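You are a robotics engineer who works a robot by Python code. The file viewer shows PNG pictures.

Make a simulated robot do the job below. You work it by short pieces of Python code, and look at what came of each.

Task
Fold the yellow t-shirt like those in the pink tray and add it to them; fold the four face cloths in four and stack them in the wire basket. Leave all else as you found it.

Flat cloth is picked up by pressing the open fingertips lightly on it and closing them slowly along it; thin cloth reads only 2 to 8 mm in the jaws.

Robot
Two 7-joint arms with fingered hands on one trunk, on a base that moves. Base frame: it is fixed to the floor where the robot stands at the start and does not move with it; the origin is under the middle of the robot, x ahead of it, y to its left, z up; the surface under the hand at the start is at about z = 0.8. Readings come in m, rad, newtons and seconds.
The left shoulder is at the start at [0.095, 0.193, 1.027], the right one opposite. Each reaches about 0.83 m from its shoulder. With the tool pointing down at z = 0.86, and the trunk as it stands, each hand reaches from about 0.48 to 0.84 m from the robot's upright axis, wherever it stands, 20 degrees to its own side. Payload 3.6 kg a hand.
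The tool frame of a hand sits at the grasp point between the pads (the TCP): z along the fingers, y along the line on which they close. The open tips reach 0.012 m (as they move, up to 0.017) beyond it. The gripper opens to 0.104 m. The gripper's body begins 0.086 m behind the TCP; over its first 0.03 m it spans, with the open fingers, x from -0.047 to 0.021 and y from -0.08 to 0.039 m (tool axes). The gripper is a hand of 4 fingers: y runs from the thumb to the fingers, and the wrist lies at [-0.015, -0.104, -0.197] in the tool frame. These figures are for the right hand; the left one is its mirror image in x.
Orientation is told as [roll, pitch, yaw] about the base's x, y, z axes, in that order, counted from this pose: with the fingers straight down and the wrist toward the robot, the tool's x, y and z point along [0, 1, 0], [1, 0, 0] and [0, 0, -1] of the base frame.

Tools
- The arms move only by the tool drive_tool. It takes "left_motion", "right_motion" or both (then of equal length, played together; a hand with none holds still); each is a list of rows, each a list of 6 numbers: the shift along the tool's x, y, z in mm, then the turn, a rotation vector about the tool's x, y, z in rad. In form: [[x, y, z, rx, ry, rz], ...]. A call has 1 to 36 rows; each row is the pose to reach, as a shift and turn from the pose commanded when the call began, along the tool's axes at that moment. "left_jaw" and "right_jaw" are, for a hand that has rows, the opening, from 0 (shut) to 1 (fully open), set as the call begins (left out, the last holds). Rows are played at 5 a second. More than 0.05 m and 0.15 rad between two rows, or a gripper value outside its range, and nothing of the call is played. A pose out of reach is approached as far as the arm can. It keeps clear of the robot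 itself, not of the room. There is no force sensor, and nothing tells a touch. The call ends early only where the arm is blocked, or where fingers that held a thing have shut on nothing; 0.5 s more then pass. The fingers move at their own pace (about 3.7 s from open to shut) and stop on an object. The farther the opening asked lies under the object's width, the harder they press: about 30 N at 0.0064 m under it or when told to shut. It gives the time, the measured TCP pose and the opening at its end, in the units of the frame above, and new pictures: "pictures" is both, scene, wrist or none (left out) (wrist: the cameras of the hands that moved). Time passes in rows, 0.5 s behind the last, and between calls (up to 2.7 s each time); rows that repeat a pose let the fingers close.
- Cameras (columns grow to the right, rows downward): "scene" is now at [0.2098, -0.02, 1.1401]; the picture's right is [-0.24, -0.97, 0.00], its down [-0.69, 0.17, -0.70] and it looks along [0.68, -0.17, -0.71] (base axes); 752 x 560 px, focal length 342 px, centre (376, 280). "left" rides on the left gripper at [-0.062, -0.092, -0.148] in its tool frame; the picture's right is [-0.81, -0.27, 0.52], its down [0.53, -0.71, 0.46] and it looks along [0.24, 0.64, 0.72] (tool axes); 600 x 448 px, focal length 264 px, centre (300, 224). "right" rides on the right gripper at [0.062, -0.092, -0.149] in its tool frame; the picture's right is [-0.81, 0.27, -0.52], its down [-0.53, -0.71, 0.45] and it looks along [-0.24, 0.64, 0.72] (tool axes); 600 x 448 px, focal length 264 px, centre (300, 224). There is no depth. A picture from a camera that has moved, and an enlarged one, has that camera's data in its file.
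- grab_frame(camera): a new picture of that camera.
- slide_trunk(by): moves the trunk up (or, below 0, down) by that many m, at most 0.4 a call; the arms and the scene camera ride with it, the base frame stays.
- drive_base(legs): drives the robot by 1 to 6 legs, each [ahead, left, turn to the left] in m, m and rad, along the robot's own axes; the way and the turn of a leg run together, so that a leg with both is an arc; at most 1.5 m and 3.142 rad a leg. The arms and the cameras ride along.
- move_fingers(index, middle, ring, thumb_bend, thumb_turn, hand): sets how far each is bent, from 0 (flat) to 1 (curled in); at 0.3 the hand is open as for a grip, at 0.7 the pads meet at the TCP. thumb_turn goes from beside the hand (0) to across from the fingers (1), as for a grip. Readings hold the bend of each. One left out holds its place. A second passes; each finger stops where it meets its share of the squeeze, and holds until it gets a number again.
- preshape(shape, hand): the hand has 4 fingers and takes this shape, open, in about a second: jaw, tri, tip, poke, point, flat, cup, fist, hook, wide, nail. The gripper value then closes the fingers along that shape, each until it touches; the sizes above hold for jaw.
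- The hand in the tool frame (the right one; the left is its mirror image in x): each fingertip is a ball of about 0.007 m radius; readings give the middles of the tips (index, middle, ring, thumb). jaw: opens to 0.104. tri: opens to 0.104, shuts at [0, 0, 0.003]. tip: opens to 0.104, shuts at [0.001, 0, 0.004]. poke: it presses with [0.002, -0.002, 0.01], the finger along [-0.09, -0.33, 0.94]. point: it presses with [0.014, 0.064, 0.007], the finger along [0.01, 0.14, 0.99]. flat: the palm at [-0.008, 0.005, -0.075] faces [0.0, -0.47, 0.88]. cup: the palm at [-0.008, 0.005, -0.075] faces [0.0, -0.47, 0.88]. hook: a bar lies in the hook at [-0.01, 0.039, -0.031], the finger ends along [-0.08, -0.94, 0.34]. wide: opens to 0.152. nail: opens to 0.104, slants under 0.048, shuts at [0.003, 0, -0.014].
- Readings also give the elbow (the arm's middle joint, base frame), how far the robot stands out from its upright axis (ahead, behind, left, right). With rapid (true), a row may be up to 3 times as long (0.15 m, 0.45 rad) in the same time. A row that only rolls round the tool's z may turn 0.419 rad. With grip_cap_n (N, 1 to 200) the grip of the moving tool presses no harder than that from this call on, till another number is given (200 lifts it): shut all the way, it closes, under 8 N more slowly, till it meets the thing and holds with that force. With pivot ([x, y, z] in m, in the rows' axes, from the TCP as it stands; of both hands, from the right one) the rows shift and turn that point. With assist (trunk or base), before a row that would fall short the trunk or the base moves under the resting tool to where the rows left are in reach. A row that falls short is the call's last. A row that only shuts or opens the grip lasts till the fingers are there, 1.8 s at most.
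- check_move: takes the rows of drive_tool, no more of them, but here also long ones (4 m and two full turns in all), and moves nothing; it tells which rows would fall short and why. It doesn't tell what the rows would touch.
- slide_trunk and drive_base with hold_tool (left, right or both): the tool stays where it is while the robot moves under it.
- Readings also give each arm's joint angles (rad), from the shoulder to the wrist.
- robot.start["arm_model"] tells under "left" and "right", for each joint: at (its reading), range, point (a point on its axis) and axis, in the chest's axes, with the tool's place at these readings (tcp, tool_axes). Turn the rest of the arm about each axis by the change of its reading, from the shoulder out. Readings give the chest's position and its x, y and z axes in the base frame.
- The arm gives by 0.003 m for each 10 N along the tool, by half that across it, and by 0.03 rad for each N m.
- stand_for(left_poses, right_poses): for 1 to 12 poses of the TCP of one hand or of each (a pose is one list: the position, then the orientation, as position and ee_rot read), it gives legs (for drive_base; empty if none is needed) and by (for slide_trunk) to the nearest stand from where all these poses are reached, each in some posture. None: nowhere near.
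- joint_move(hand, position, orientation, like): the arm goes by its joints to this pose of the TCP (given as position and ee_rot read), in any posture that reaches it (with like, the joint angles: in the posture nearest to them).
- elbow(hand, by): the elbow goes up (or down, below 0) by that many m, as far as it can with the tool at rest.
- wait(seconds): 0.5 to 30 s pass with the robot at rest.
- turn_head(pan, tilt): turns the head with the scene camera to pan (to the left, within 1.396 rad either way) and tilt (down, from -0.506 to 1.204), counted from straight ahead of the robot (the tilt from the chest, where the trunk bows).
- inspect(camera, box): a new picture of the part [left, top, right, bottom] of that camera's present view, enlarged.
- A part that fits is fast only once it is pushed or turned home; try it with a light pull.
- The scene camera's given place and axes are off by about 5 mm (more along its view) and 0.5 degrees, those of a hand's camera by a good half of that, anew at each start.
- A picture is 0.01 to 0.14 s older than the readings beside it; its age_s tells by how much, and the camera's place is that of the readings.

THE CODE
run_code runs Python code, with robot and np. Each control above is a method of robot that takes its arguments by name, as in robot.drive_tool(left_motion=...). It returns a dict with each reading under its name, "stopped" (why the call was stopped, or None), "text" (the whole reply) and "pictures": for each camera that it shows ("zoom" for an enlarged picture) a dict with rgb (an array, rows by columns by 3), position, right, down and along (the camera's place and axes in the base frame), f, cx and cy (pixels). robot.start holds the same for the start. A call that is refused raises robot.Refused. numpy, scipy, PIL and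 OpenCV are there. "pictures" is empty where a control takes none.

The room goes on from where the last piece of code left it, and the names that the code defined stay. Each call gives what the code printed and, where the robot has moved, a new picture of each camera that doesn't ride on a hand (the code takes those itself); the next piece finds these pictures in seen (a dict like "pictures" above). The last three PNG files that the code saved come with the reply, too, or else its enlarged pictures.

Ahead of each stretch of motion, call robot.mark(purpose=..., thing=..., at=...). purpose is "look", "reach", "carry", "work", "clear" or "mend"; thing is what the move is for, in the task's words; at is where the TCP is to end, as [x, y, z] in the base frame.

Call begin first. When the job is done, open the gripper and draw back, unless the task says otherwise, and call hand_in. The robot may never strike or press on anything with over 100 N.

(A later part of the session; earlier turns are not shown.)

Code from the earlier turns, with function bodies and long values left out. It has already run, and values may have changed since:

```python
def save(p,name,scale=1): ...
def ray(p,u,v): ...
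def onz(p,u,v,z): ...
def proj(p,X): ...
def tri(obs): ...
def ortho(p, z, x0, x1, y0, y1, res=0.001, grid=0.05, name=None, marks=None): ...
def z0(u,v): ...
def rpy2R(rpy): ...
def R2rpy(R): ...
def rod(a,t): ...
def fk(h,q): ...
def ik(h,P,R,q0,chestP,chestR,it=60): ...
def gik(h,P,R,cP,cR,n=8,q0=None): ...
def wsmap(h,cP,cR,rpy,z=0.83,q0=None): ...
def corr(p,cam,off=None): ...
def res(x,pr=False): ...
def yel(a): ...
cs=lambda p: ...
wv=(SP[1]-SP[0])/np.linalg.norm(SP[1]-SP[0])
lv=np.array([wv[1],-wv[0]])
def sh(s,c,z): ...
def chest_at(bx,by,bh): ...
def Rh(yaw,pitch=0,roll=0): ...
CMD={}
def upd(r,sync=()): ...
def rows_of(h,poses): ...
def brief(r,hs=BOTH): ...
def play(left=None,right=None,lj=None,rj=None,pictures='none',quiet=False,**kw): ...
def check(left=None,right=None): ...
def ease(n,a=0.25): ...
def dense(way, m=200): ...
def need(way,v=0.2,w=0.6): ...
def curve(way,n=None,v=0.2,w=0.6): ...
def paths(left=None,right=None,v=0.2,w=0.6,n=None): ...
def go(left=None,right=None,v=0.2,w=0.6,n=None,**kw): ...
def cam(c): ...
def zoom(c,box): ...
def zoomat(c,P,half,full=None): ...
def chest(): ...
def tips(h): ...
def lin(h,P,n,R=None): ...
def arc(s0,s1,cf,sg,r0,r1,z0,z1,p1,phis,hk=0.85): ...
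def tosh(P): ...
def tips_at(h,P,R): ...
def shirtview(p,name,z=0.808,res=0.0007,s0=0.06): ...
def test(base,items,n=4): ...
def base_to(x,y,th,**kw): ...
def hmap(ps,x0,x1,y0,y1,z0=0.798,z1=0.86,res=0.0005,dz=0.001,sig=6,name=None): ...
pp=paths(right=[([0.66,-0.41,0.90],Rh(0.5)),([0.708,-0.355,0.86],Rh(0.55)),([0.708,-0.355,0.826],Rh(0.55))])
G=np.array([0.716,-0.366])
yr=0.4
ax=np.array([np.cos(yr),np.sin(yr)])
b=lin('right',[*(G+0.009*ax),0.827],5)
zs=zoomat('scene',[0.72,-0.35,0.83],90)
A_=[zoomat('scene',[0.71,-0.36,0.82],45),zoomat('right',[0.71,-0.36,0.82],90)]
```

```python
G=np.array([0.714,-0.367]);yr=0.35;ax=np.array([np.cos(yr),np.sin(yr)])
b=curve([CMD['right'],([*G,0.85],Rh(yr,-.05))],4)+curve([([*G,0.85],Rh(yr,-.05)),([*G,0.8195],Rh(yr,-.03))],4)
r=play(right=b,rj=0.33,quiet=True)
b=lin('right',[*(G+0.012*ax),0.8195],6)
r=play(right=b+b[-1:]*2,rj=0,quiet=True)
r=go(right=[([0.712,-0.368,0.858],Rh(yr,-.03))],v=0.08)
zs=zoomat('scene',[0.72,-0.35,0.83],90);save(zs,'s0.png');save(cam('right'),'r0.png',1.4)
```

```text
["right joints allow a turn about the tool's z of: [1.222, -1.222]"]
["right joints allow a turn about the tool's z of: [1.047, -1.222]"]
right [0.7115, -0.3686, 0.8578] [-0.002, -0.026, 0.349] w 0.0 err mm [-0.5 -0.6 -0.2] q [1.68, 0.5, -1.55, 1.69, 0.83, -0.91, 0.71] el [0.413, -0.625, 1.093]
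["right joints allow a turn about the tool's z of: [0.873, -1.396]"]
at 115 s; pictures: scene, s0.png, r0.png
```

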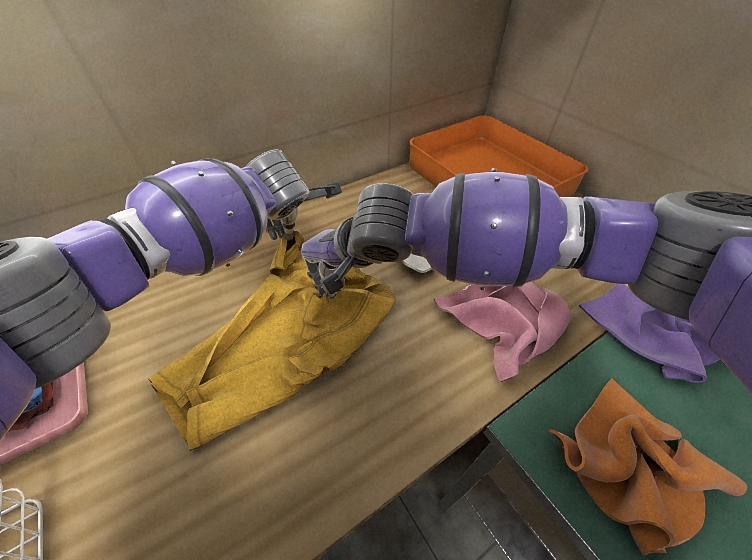

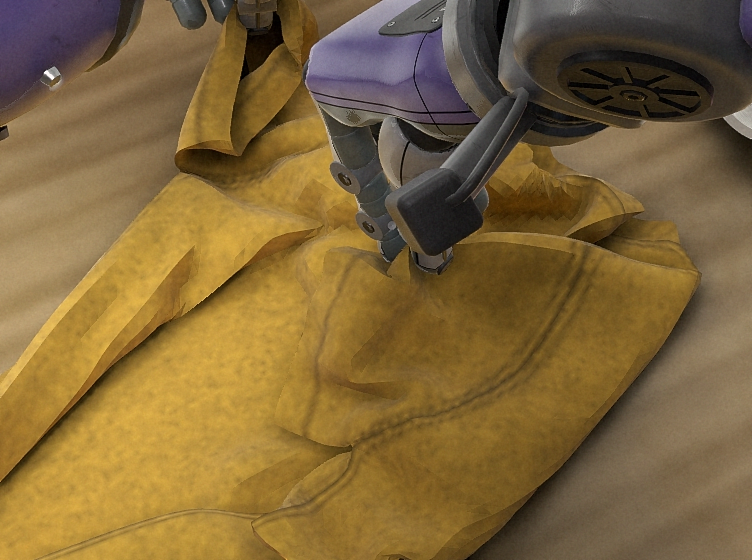

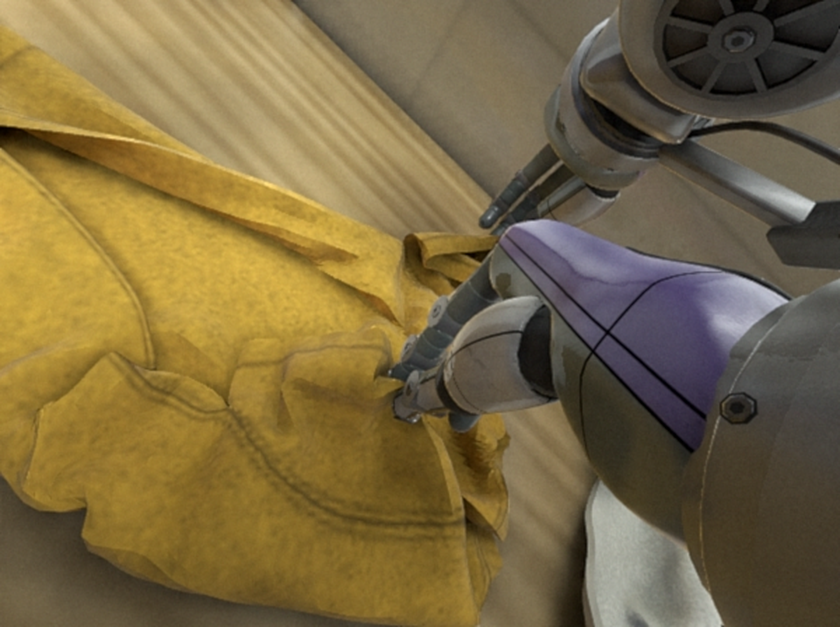

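```python
robot.mark(purpose='mend', thing='sleeves of the yellow t-shirt', at=[0.48,-0.45,0.87])
pp=paths(right=[([0.68,-0.385,0.91],Rh(0.3)),([0.60,-0.41,0.94],Rh(0.25,0.1)),([0.53,-0.435,0.915],Rh(0.2,0.2)),([0.48,-0.45,0.87],Rh(0.2,0.25))],v=0.15)
t=check(**pp)
if 'short' not in t:
    r=play(**pp)
    zs=zoom('scene',[130,190,500,466]);save(zs,'s0.png',1.3);save(cam('right'),'r0.png',1.4)
```

```text
check: every row is in reach
right fingertips at the last pose, as now bent (base frame): [[0.483, -0.442, 0.863], [0.485, -0.462, 0.863], [0.486, -0.478, 0.87], [0.473, -0.452, 0.866]]
right [0.4795, -0.4505, 0.8696] [0.003, 0.246, 0.201] w 0.0 err mm [-0.5 -0.5 -0.4] q [1.68, 1.05, -1.64, 2.43, 0.85, -1.23, 0.98] el [0.278, -0.719, 1.127]
["right joints allow a turn about the tool's z of: [1.745, -4.014]"]
at 118 s; pictures: scene, s0.png, r0.png
```

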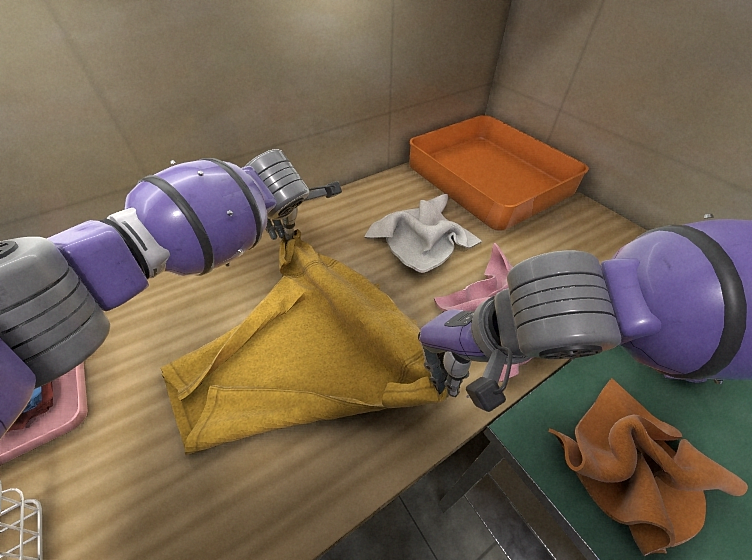

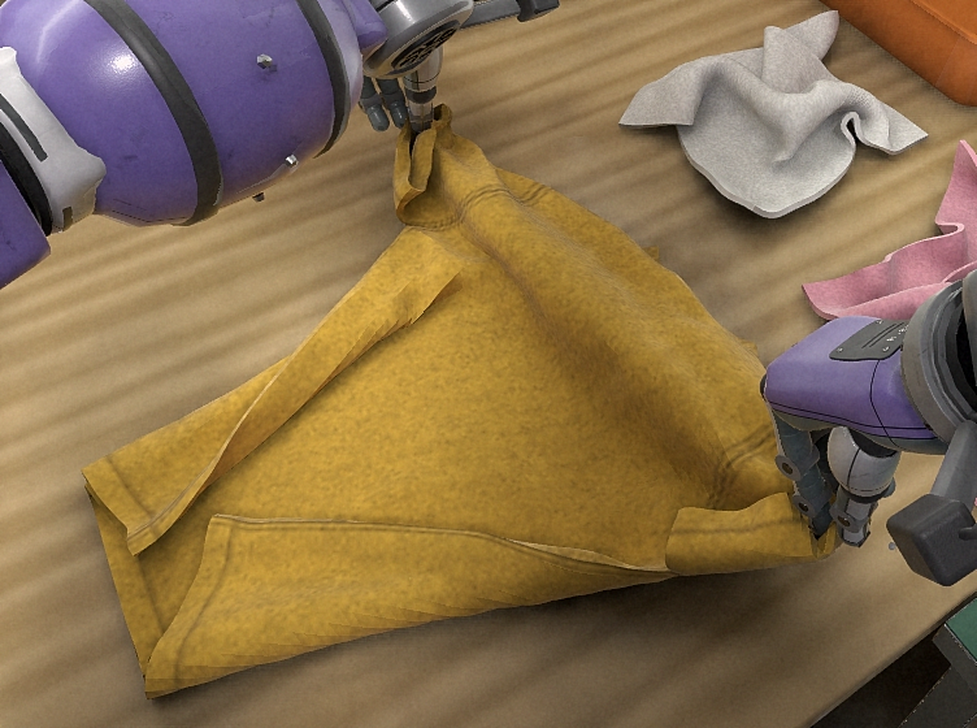

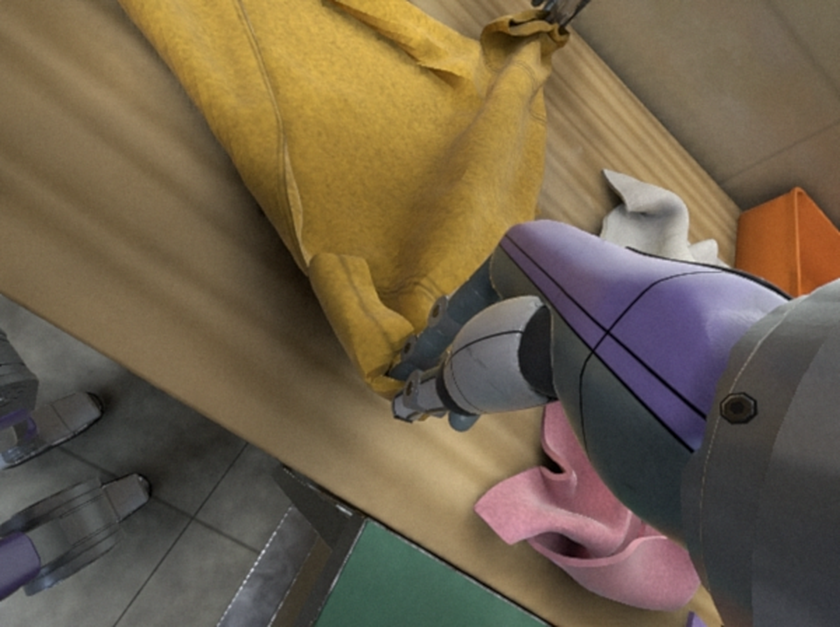

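```python
pp=paths(left=[([0.897,-0.355,0.828],Rh(0.05,-0.15))],right=[([0.468,-0.455,0.83],Rh(0.2,0.25))],v=0.06)
t=check(**pp)
if 'short' not in t:
    r=play(**pp)
    zs=zoom('scene',[130,190,500,466]);save(zs,'s0.png',1.3);save(cam('left'),'l0.png',1.4)
    mk=[sh(0.06+s,c,0) for s in np.arange(0,0.45,0.04) for c in(-.0875,.0875)]
    ortho(zs,0.806,0.42,0.96,-0.6,0.0,res=0.0006,name='o0.png',marks=mk)
```

```text
check: every row is in reach
left fingertips at the last pose, as now bent (base frame): [[0.901, -0.36, 0.825], [0.897, -0.343, 0.824], [0.895, -0.327, 0.828], [0.889, -0.356, 0.823]]
right fingertips at the last pose, as now bent (base frame): [[0.471, -0.447, 0.823], [0.473, -0.467, 0.823], [0.473, -0.483, 0.83], [0.461, -0.457, 0.826]]
left [0.897, -0.3561, 0.8283] [0.0, -0.15, 0.047] w 0.0 err mm [ 0.  -1.1  0.3] q [1.66, 0.17, -1.48, 0.87, 0.47, -1.07, 1.38] el [0.596, -0.123, 1.078]
right [0.4679, -0.4559, 0.8295] [0.003, 0.246, 0.201] w 0.0 err mm [-0.1 -0.9 -0.5] q [1.58, 1.07, -1.69, 2.4, 0.71, -1.15, 0.98] el [0.265, -0.718, 1.111]
["left joints allow a turn about the tool's z of: [0.873, -0.524]", "right joints allow a turn about the tool's z of: [1.745, -4.014]"]
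at 120 s; pictures: scene, s0.png, l0.png, o0.png
```

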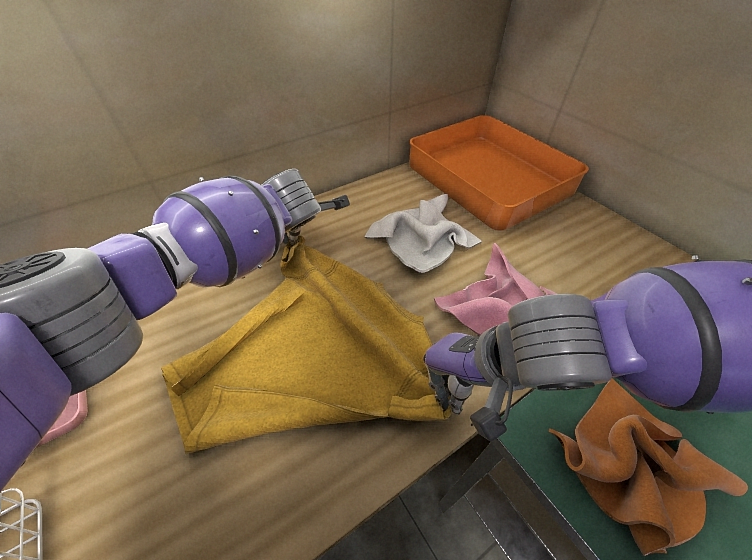

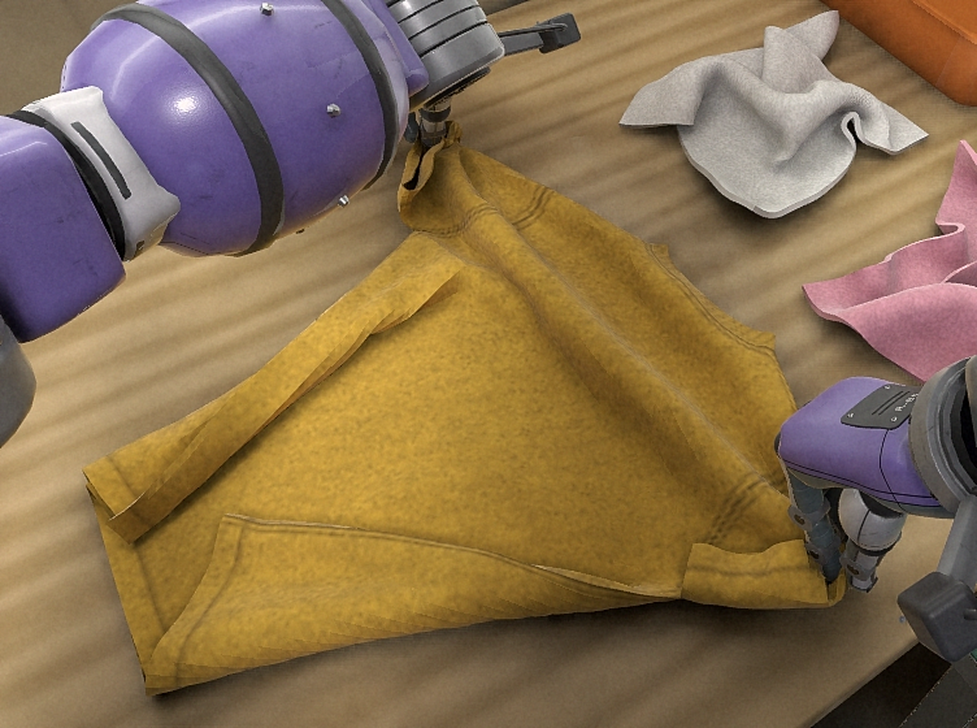

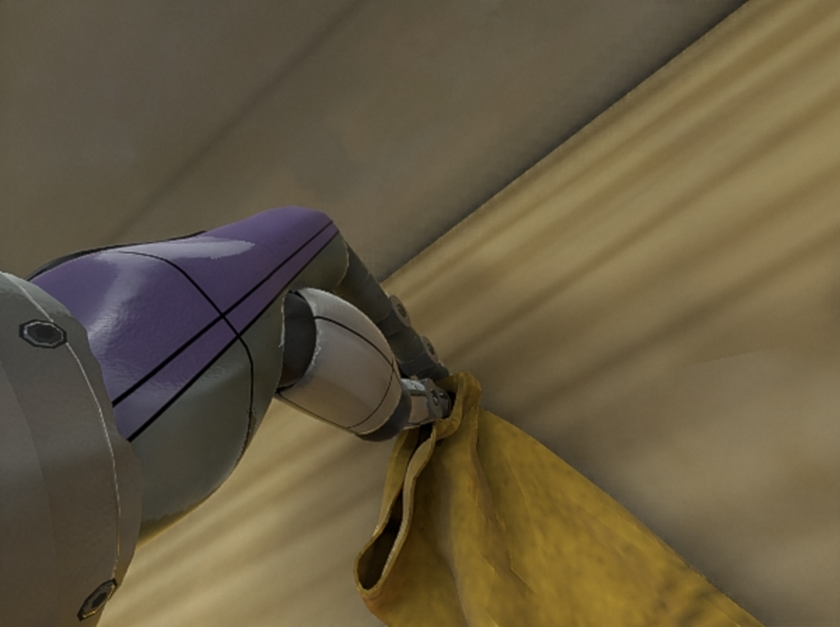

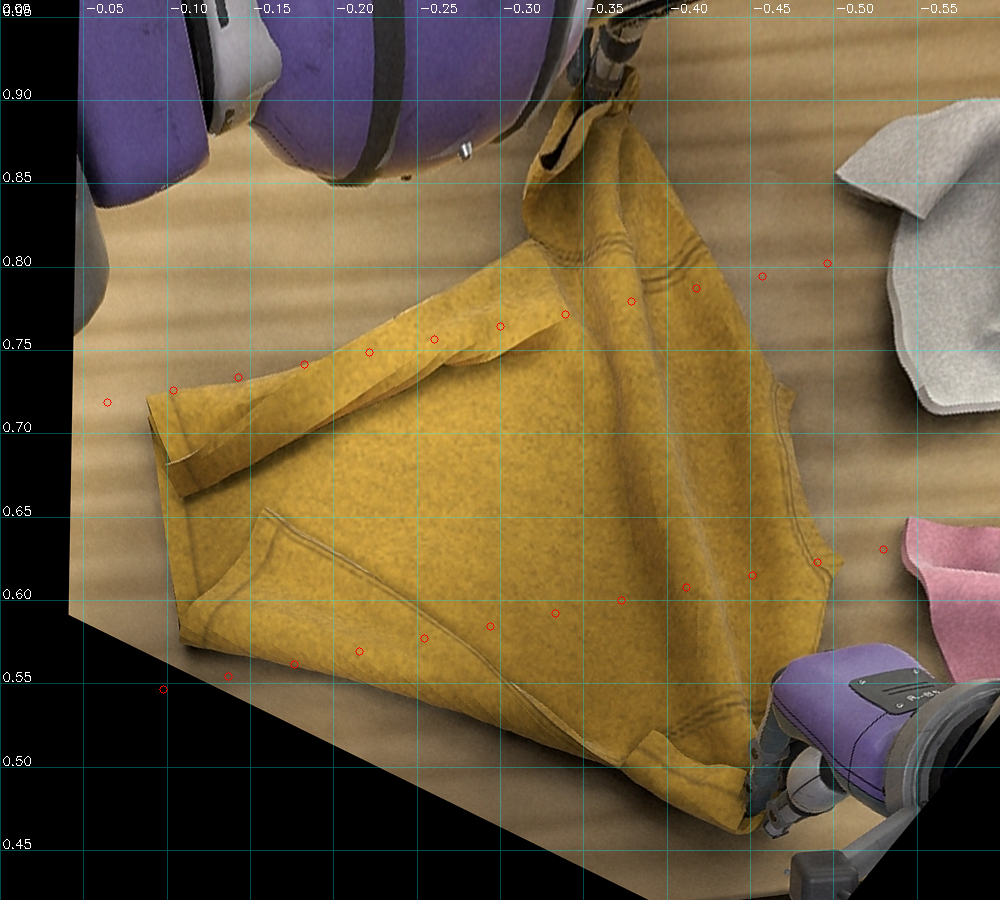

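```python
robot.mark(purpose='mend', thing='hem of the yellow t-shirt', at=[0.66,-0.157,0.813])
a=curve([CMD['left'],([0.90,-0.355,0.835],Rh(0.05,-0.1))],5)
G=np.array([0.662,-0.157]);yl=-1.03
a+=curve([a[-1],([0.895,-0.35,0.885],Rh(0.0,-0.05)),([0.76,-0.24,0.90],Rh(-0.6)),([*G,0.85],Rh(yl))],v=0.2)
t=check(left=a)
if 'short' not in t:
    r=play(left=a,lj=0.8)
    zs=zoom('scene',[130,190,500,466]);save(zs,'s0.png',1.3)
    T=tips_at('left',[*G,0.813],Rh(yl))
    ortho(cam('left'),0.806,0.55,0.80,-0.28,-0.03,res=0.0004,name='o0.png',marks=T)
```

```text
check: every row is in reach
left fingertips at the last pose, as now bent (base frame): [[0.66, -0.162, 0.846], [0.673, -0.151, 0.846], [0.686, -0.142, 0.85], [0.658, -0.15, 0.846]]
left [0.6627, -0.1574, 0.851] [0.003, -0.003, -1.026] w 0.0827 err mm [ 0.7 -0.4  1. ] q [1.55, 1.27, -1.54, 2.14, 1.03, -0.66, 0.3] el [0.499, 0.188, 1.136]
["left joints allow a turn about the tool's z of: [3.316, -2.443]"]
at 124 s; pictures: scene, s0.png, o0.png
```

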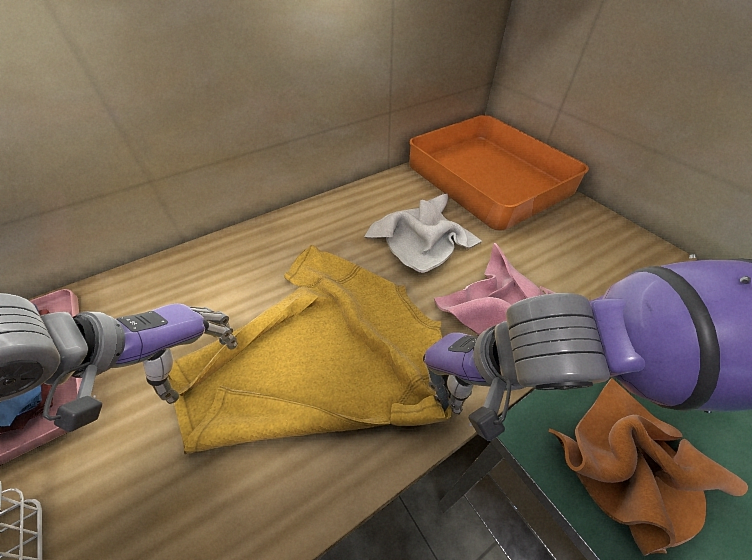

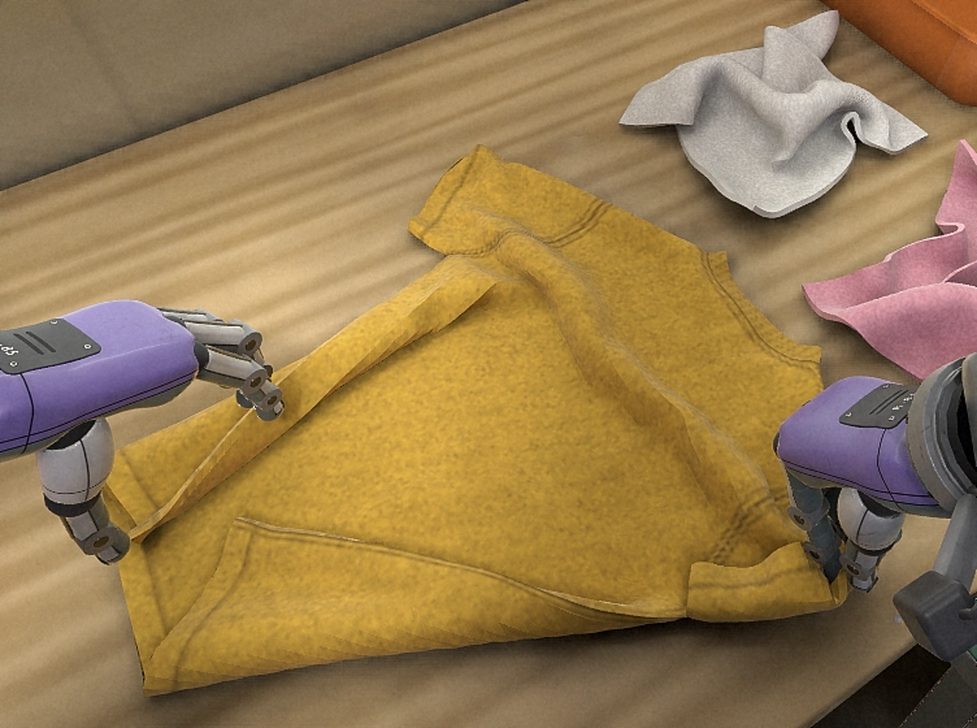

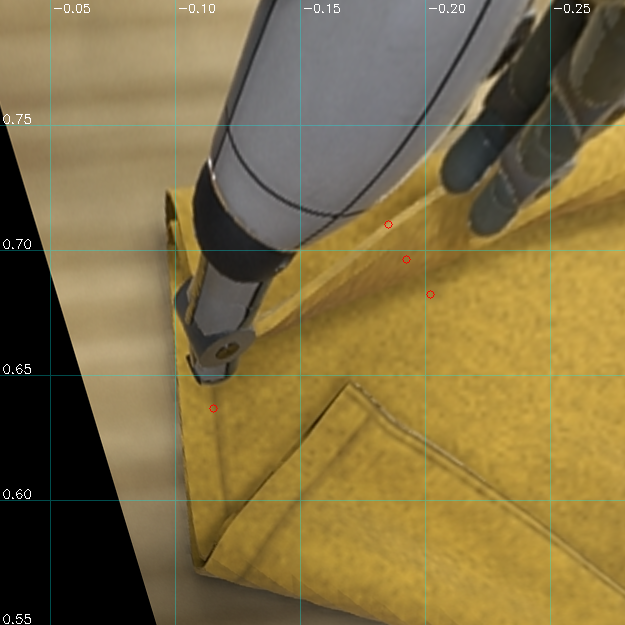

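```python
G=np.array([0.650,-0.166]);yl=-1.25
r=go(left=[([*G,0.83],Rh(yl)),([*G,0.8115],Rh(yl))],v=0.06)
G2=G-0.05*lv
a=curve([CMD['left'],([*G2,0.8115],Rh(yl))],7)
r=play(left=a)
zs=zoom('scene',[110,200,480,476]);save(zs,'s0.png',1.3)
mk=[sh(0.03+s,c,0) for s in np.arange(0,0.45,0.04) for c in(-.0875,.0875)]
ortho(zs,0.805,0.42,0.96,-0.6,0.0,res=0.0006,name='o0.png',marks=mk);
```

```text
left [0.6509, -0.1666, 0.8132] [0.005, -0.003, -1.251] w 0.0827 err mm [ 0.9 -0.6  1.7] q [1.52, 1.21, -1.6, 2.02, 1.22, -0.56, -0.09] el [0.51, 0.175, 1.122]
["left joints allow a turn about the tool's z of: [3.142, -2.618]"]
left [0.6413, -0.1182, 0.8132] [0.0, -0.002, -1.253] w 0.0842 err mm [ 0.8 -1.3  1.7] q [1.49, 1.35, -1.6, 2.05, 1.39, -0.51, -0.3] el [0.48, 0.202, 1.14]
["left joints allow a turn about the tool's z of: [3.316, 0.0]"]
at 127 s; pictures: scene, s0.png, o0.png
```

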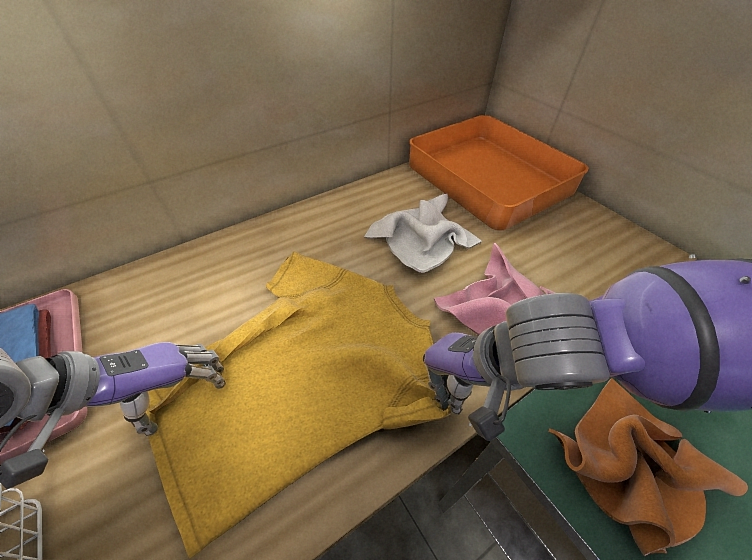

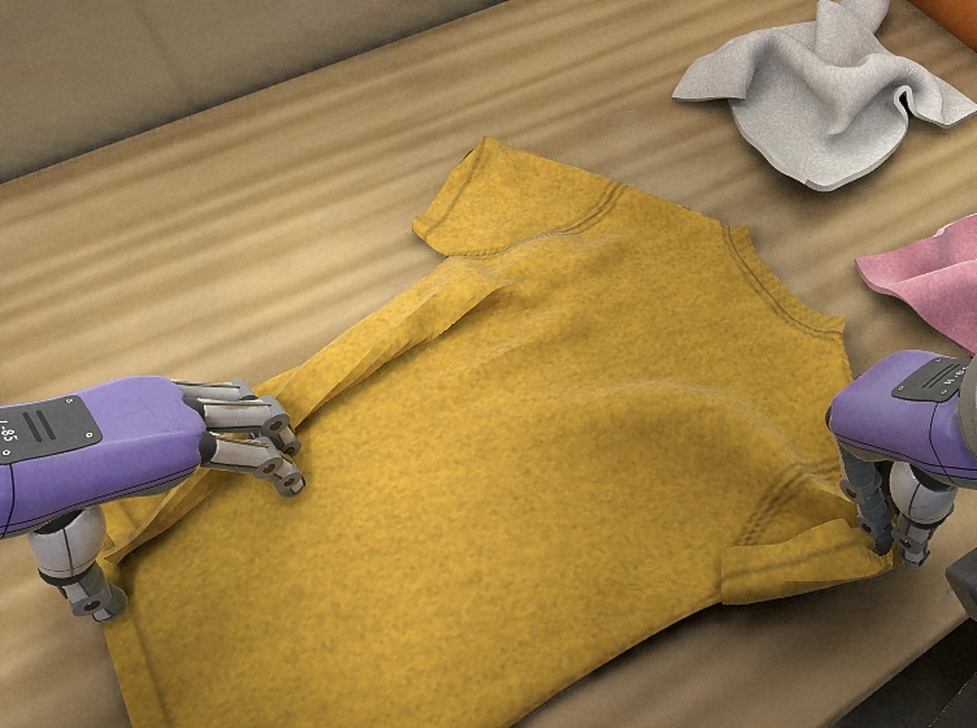

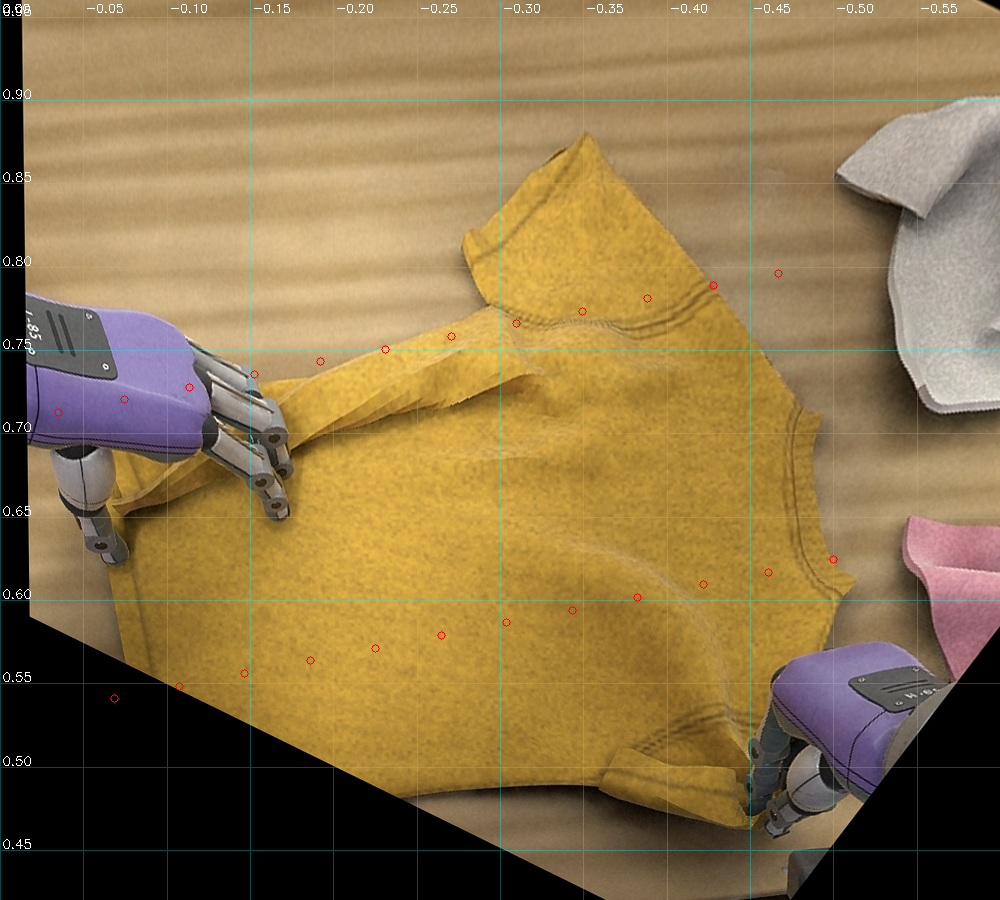

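```python
robot.mark(purpose='mend', thing='far side of the yellow t-shirt', at=[0.80,-0.09,0.82])
P0=CMD['left'][0][:2]
pp=paths(left=[([*(P0+0.004*lv),0.818],Rh(yl)),([*(P0+0.06*wv+0.012*lv),0.8175],Rh(yl)),([*(P0+0.15*wv+0.014*lv),0.8175],Rh(yl)),([*(P0+0.17*wv+0.014*lv),0.86],Rh(yl))],v=0.1)
t=check(**pp)
if 'short' not in t:
    r=play(**pp)
    zs=cam('scene');save(zoom('scene',[60,200,520,542]),'s0.png',1.3)
    ortho(zs,0.805,0.40,0.96,-0.6,0.05,res=0.0007,name='o0.png');
```

```text
check: every row is in reach
left fingertips at the last pose, as now bent (base frame): [[0.82, -0.147, 0.856], [0.836, -0.142, 0.856], [0.852, -0.138, 0.86], [0.795, -0.051, 0.857]]
left [0.811, -0.0987, 0.861] [0.0, 0.002, -1.251] w 0.0842 err mm [ 0.9 -0.4  1. ] q [1.69, 1.07, -1.49, 1.36, 1.96, -0.84, -0.89] el [0.548, 0.14, 1.133]
["left joints allow a turn about the tool's z of: [1.047, -3.665]"]
at 130 s; pictures: scene, s0.png, o0.png
```

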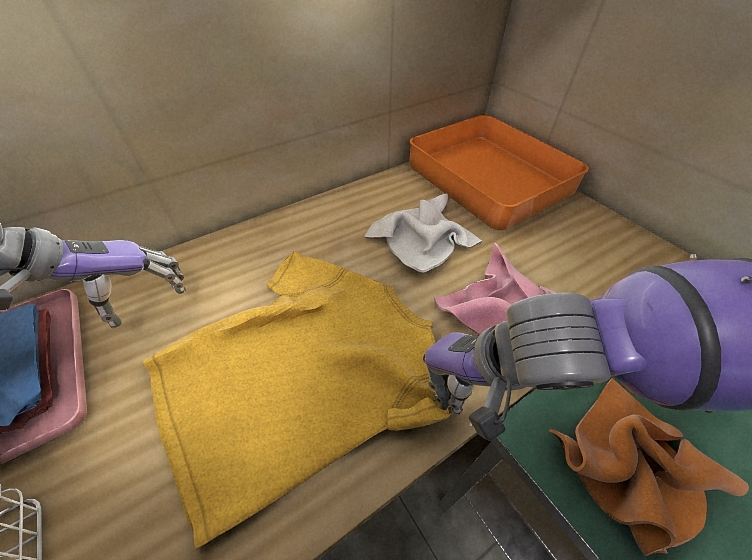

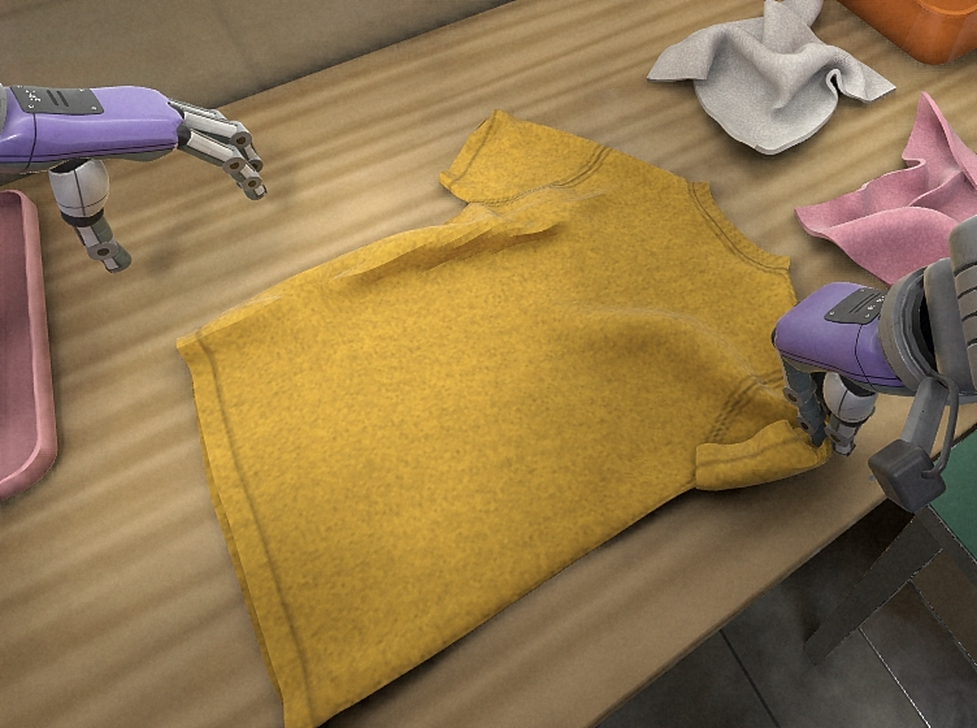

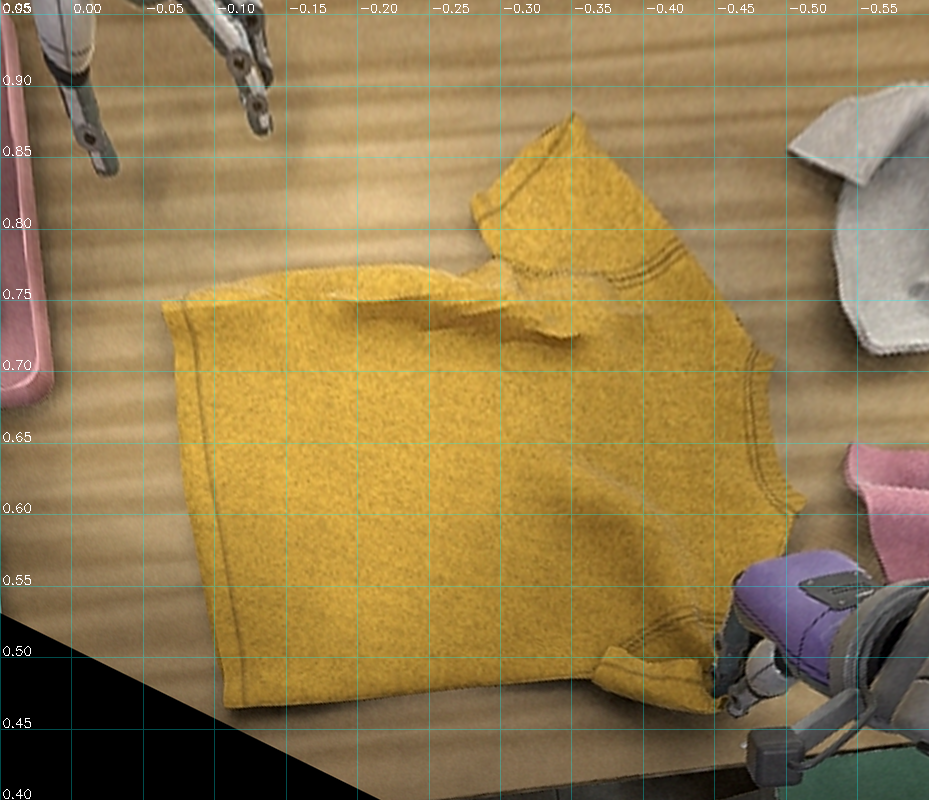

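```python
G=np.array([0.780,-0.250]);yl=-1.2
print(tips_at('left',[*G,0.812],Rh(yl)).round(3))
pp=paths(left=[([0.79,-0.22,0.855],Rh(yl)),([*G,0.83],Rh(yl)),([*G,0.8122],Rh(yl))],v=0.12)
a=pp['left'];G2=G+0.05*np.array([0.985,0.17])
a+=curve([a[-1],([*G2,0.8122],Rh(yl))],6)
a+=curve([a[-1],([*G2,0.835],Rh(yl)),([0.77,-0.25,0.89],Rh(-0.9)),([0.62,-0.275,0.89],Rh(-0.3))],v=0.2)
t=check(left=a)
if 'short' not in t:
    k=len(a)-len(curve([a[0],a[1]],2))*0
    r=play(left=a[:-9])
    rest=a[-9:]
    zs=cam('scene');save(zoom('scene',[60,200,520,542]),'s0.png',1.3)
    ortho(zs,0.805,0.40,0.96,-0.6,0.05,res=0.0007,name='o0.png');
```

```text
[[ 0.792 -0.298  0.807]
 [ 0.808 -0.291  0.809]
 [ 0.823 -0.286  0.812]
 [ 0.762 -0.204  0.809]]
check: every row is in reach
left fingertips at the last pose, as now bent (base frame): [[0.665, -0.295, 0.886], [0.669, -0.279, 0.886], [0.676, -0.264, 0.89], [0.573, -0.26, 0.887]]
left [0.8286, -0.2418, 0.8449] [0.003, -0.002, -1.157] w 0.0842 err mm [ 1.2 -0.   0.5] q [1.75, 0.74, -1.59, 1.27, 1.7, -0.7, -0.45] el [0.597, 0.051, 1.12]
["left joints allow a turn about the tool's z of: [0.698, -0.175]"]
at 134 s; pictures: scene, s0.png, o0.png
```

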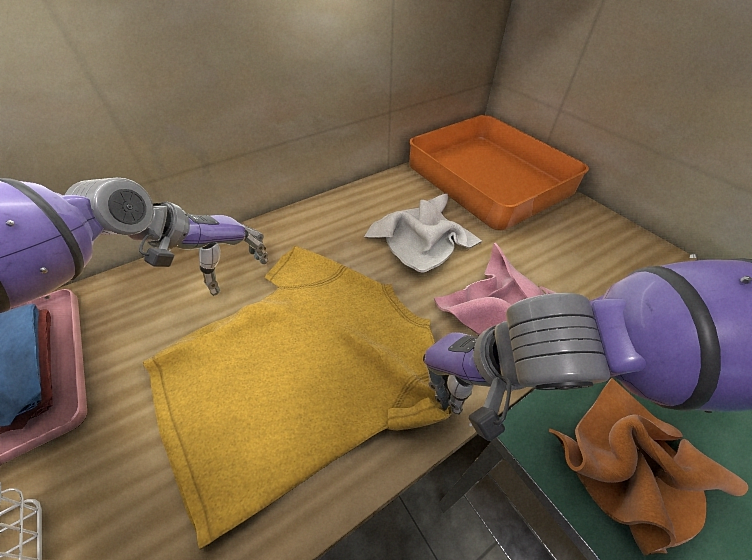

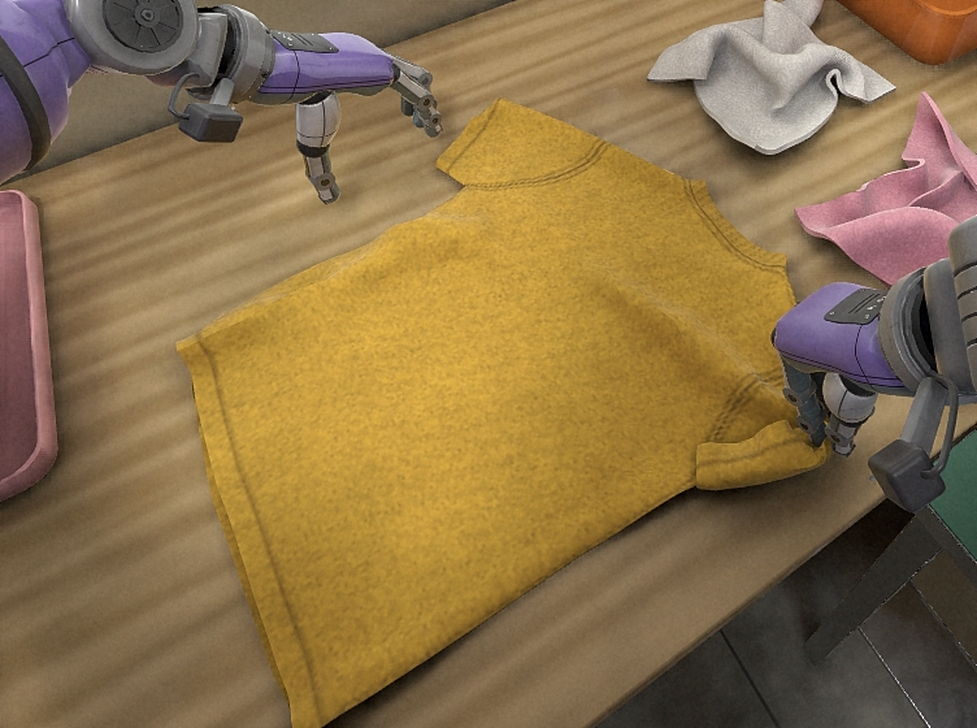

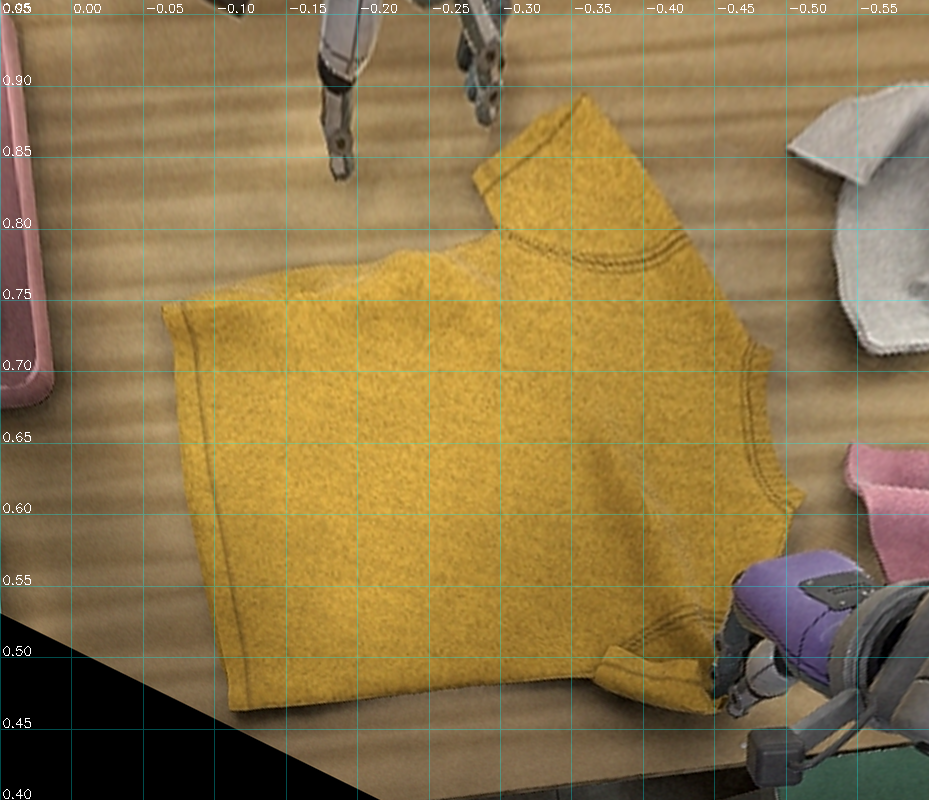

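```python
save(cam('left'),'l0.png',1.5)
save(zoomat('scene',[0.72,-0.11,0.805],60),'s0.png',1.1)
save(zoomat('scene',[0.50,-0.12,0.805],70),'s1.png',1.1)
```

```text
at 134 s; pictures: l0.png, s0.png, s1.png
```

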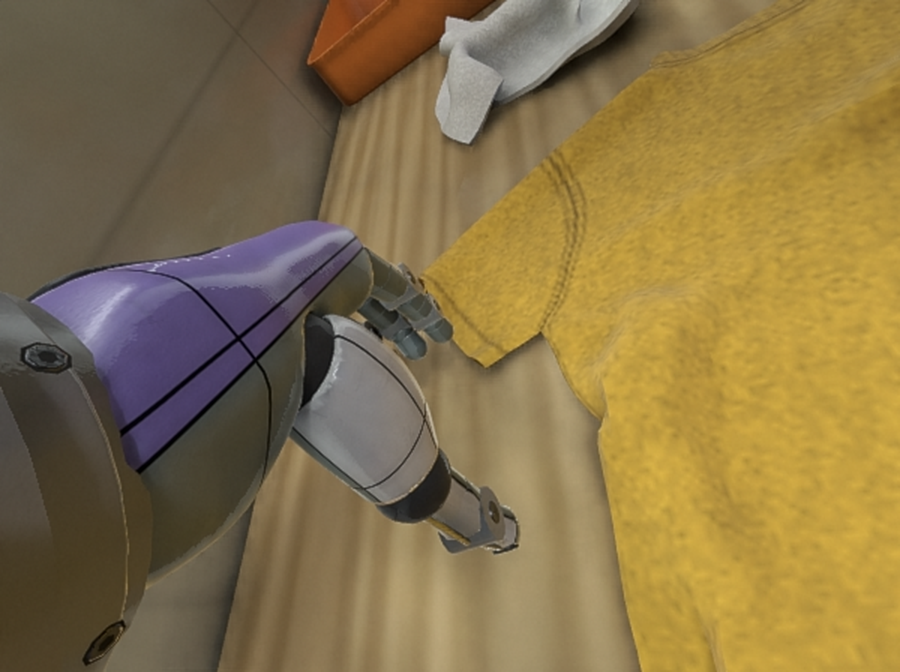

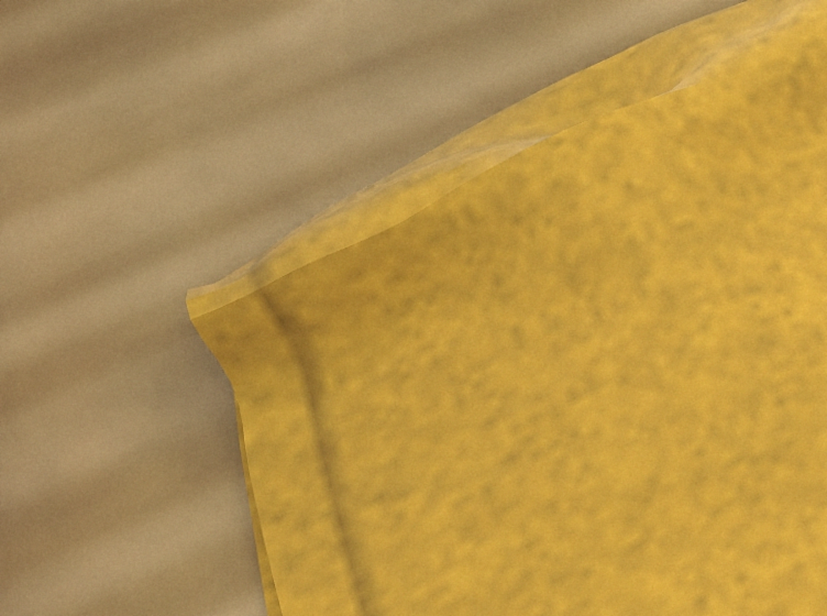

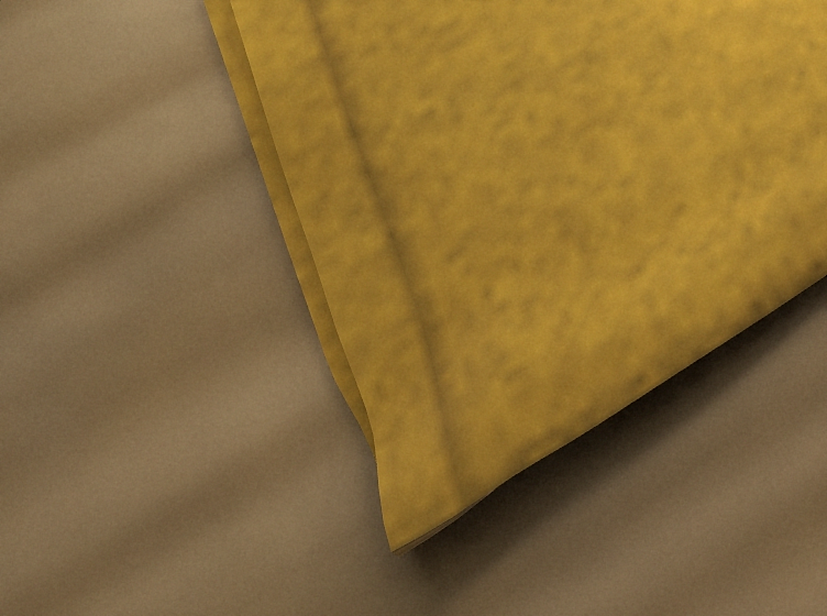

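```python
robot.mark(purpose='reach', thing='near hem corner of the yellow t-shirt', at=[0.485,-0.135,0.82])
r=play(left=rest,lj=0.33,quiet=True)
keep=CMD['right']
r=base_to(0.06,-0.25,0.1,hold_tool='right');print(keep[0])
zs=zoom('scene',[200,170,560,438]);save(zs,'s0.png',1.3);save(cam('left'),'l0.png',1.4)
ortho(zs,0.805,0.40,0.96,-0.6,0.05,res=0.0007,name='o0.png');
```

```text
["left joints allow a turn about the tool's z of: [4.363, -1.396]"]
base [0.06, -0.2476, 0.085] None
left [0.4786, -0.1324, 0.8906] [-0.002, 0.002, 0.094] w 0.0339 err mm [0. 0. 0.] q [1.74, 0.74, -1.66, 2.32, 0.57, -1.54, 1.63] el [0.329, 0.158, 1.115]
right [0.4659, -0.459, 0.8301] [-0.003, 0.251, 0.192] w 0.0 err mm [0. 0. 0.] q [1.6, 1.29, -1.63, 2.25, 0.81, -1.07, 1.06] el [0.273, -0.716, 1.14]
[ 0.468 -0.455  0.83 ]
at 140 s; pictures: scene, s0.png, l0.png, o0.png
```

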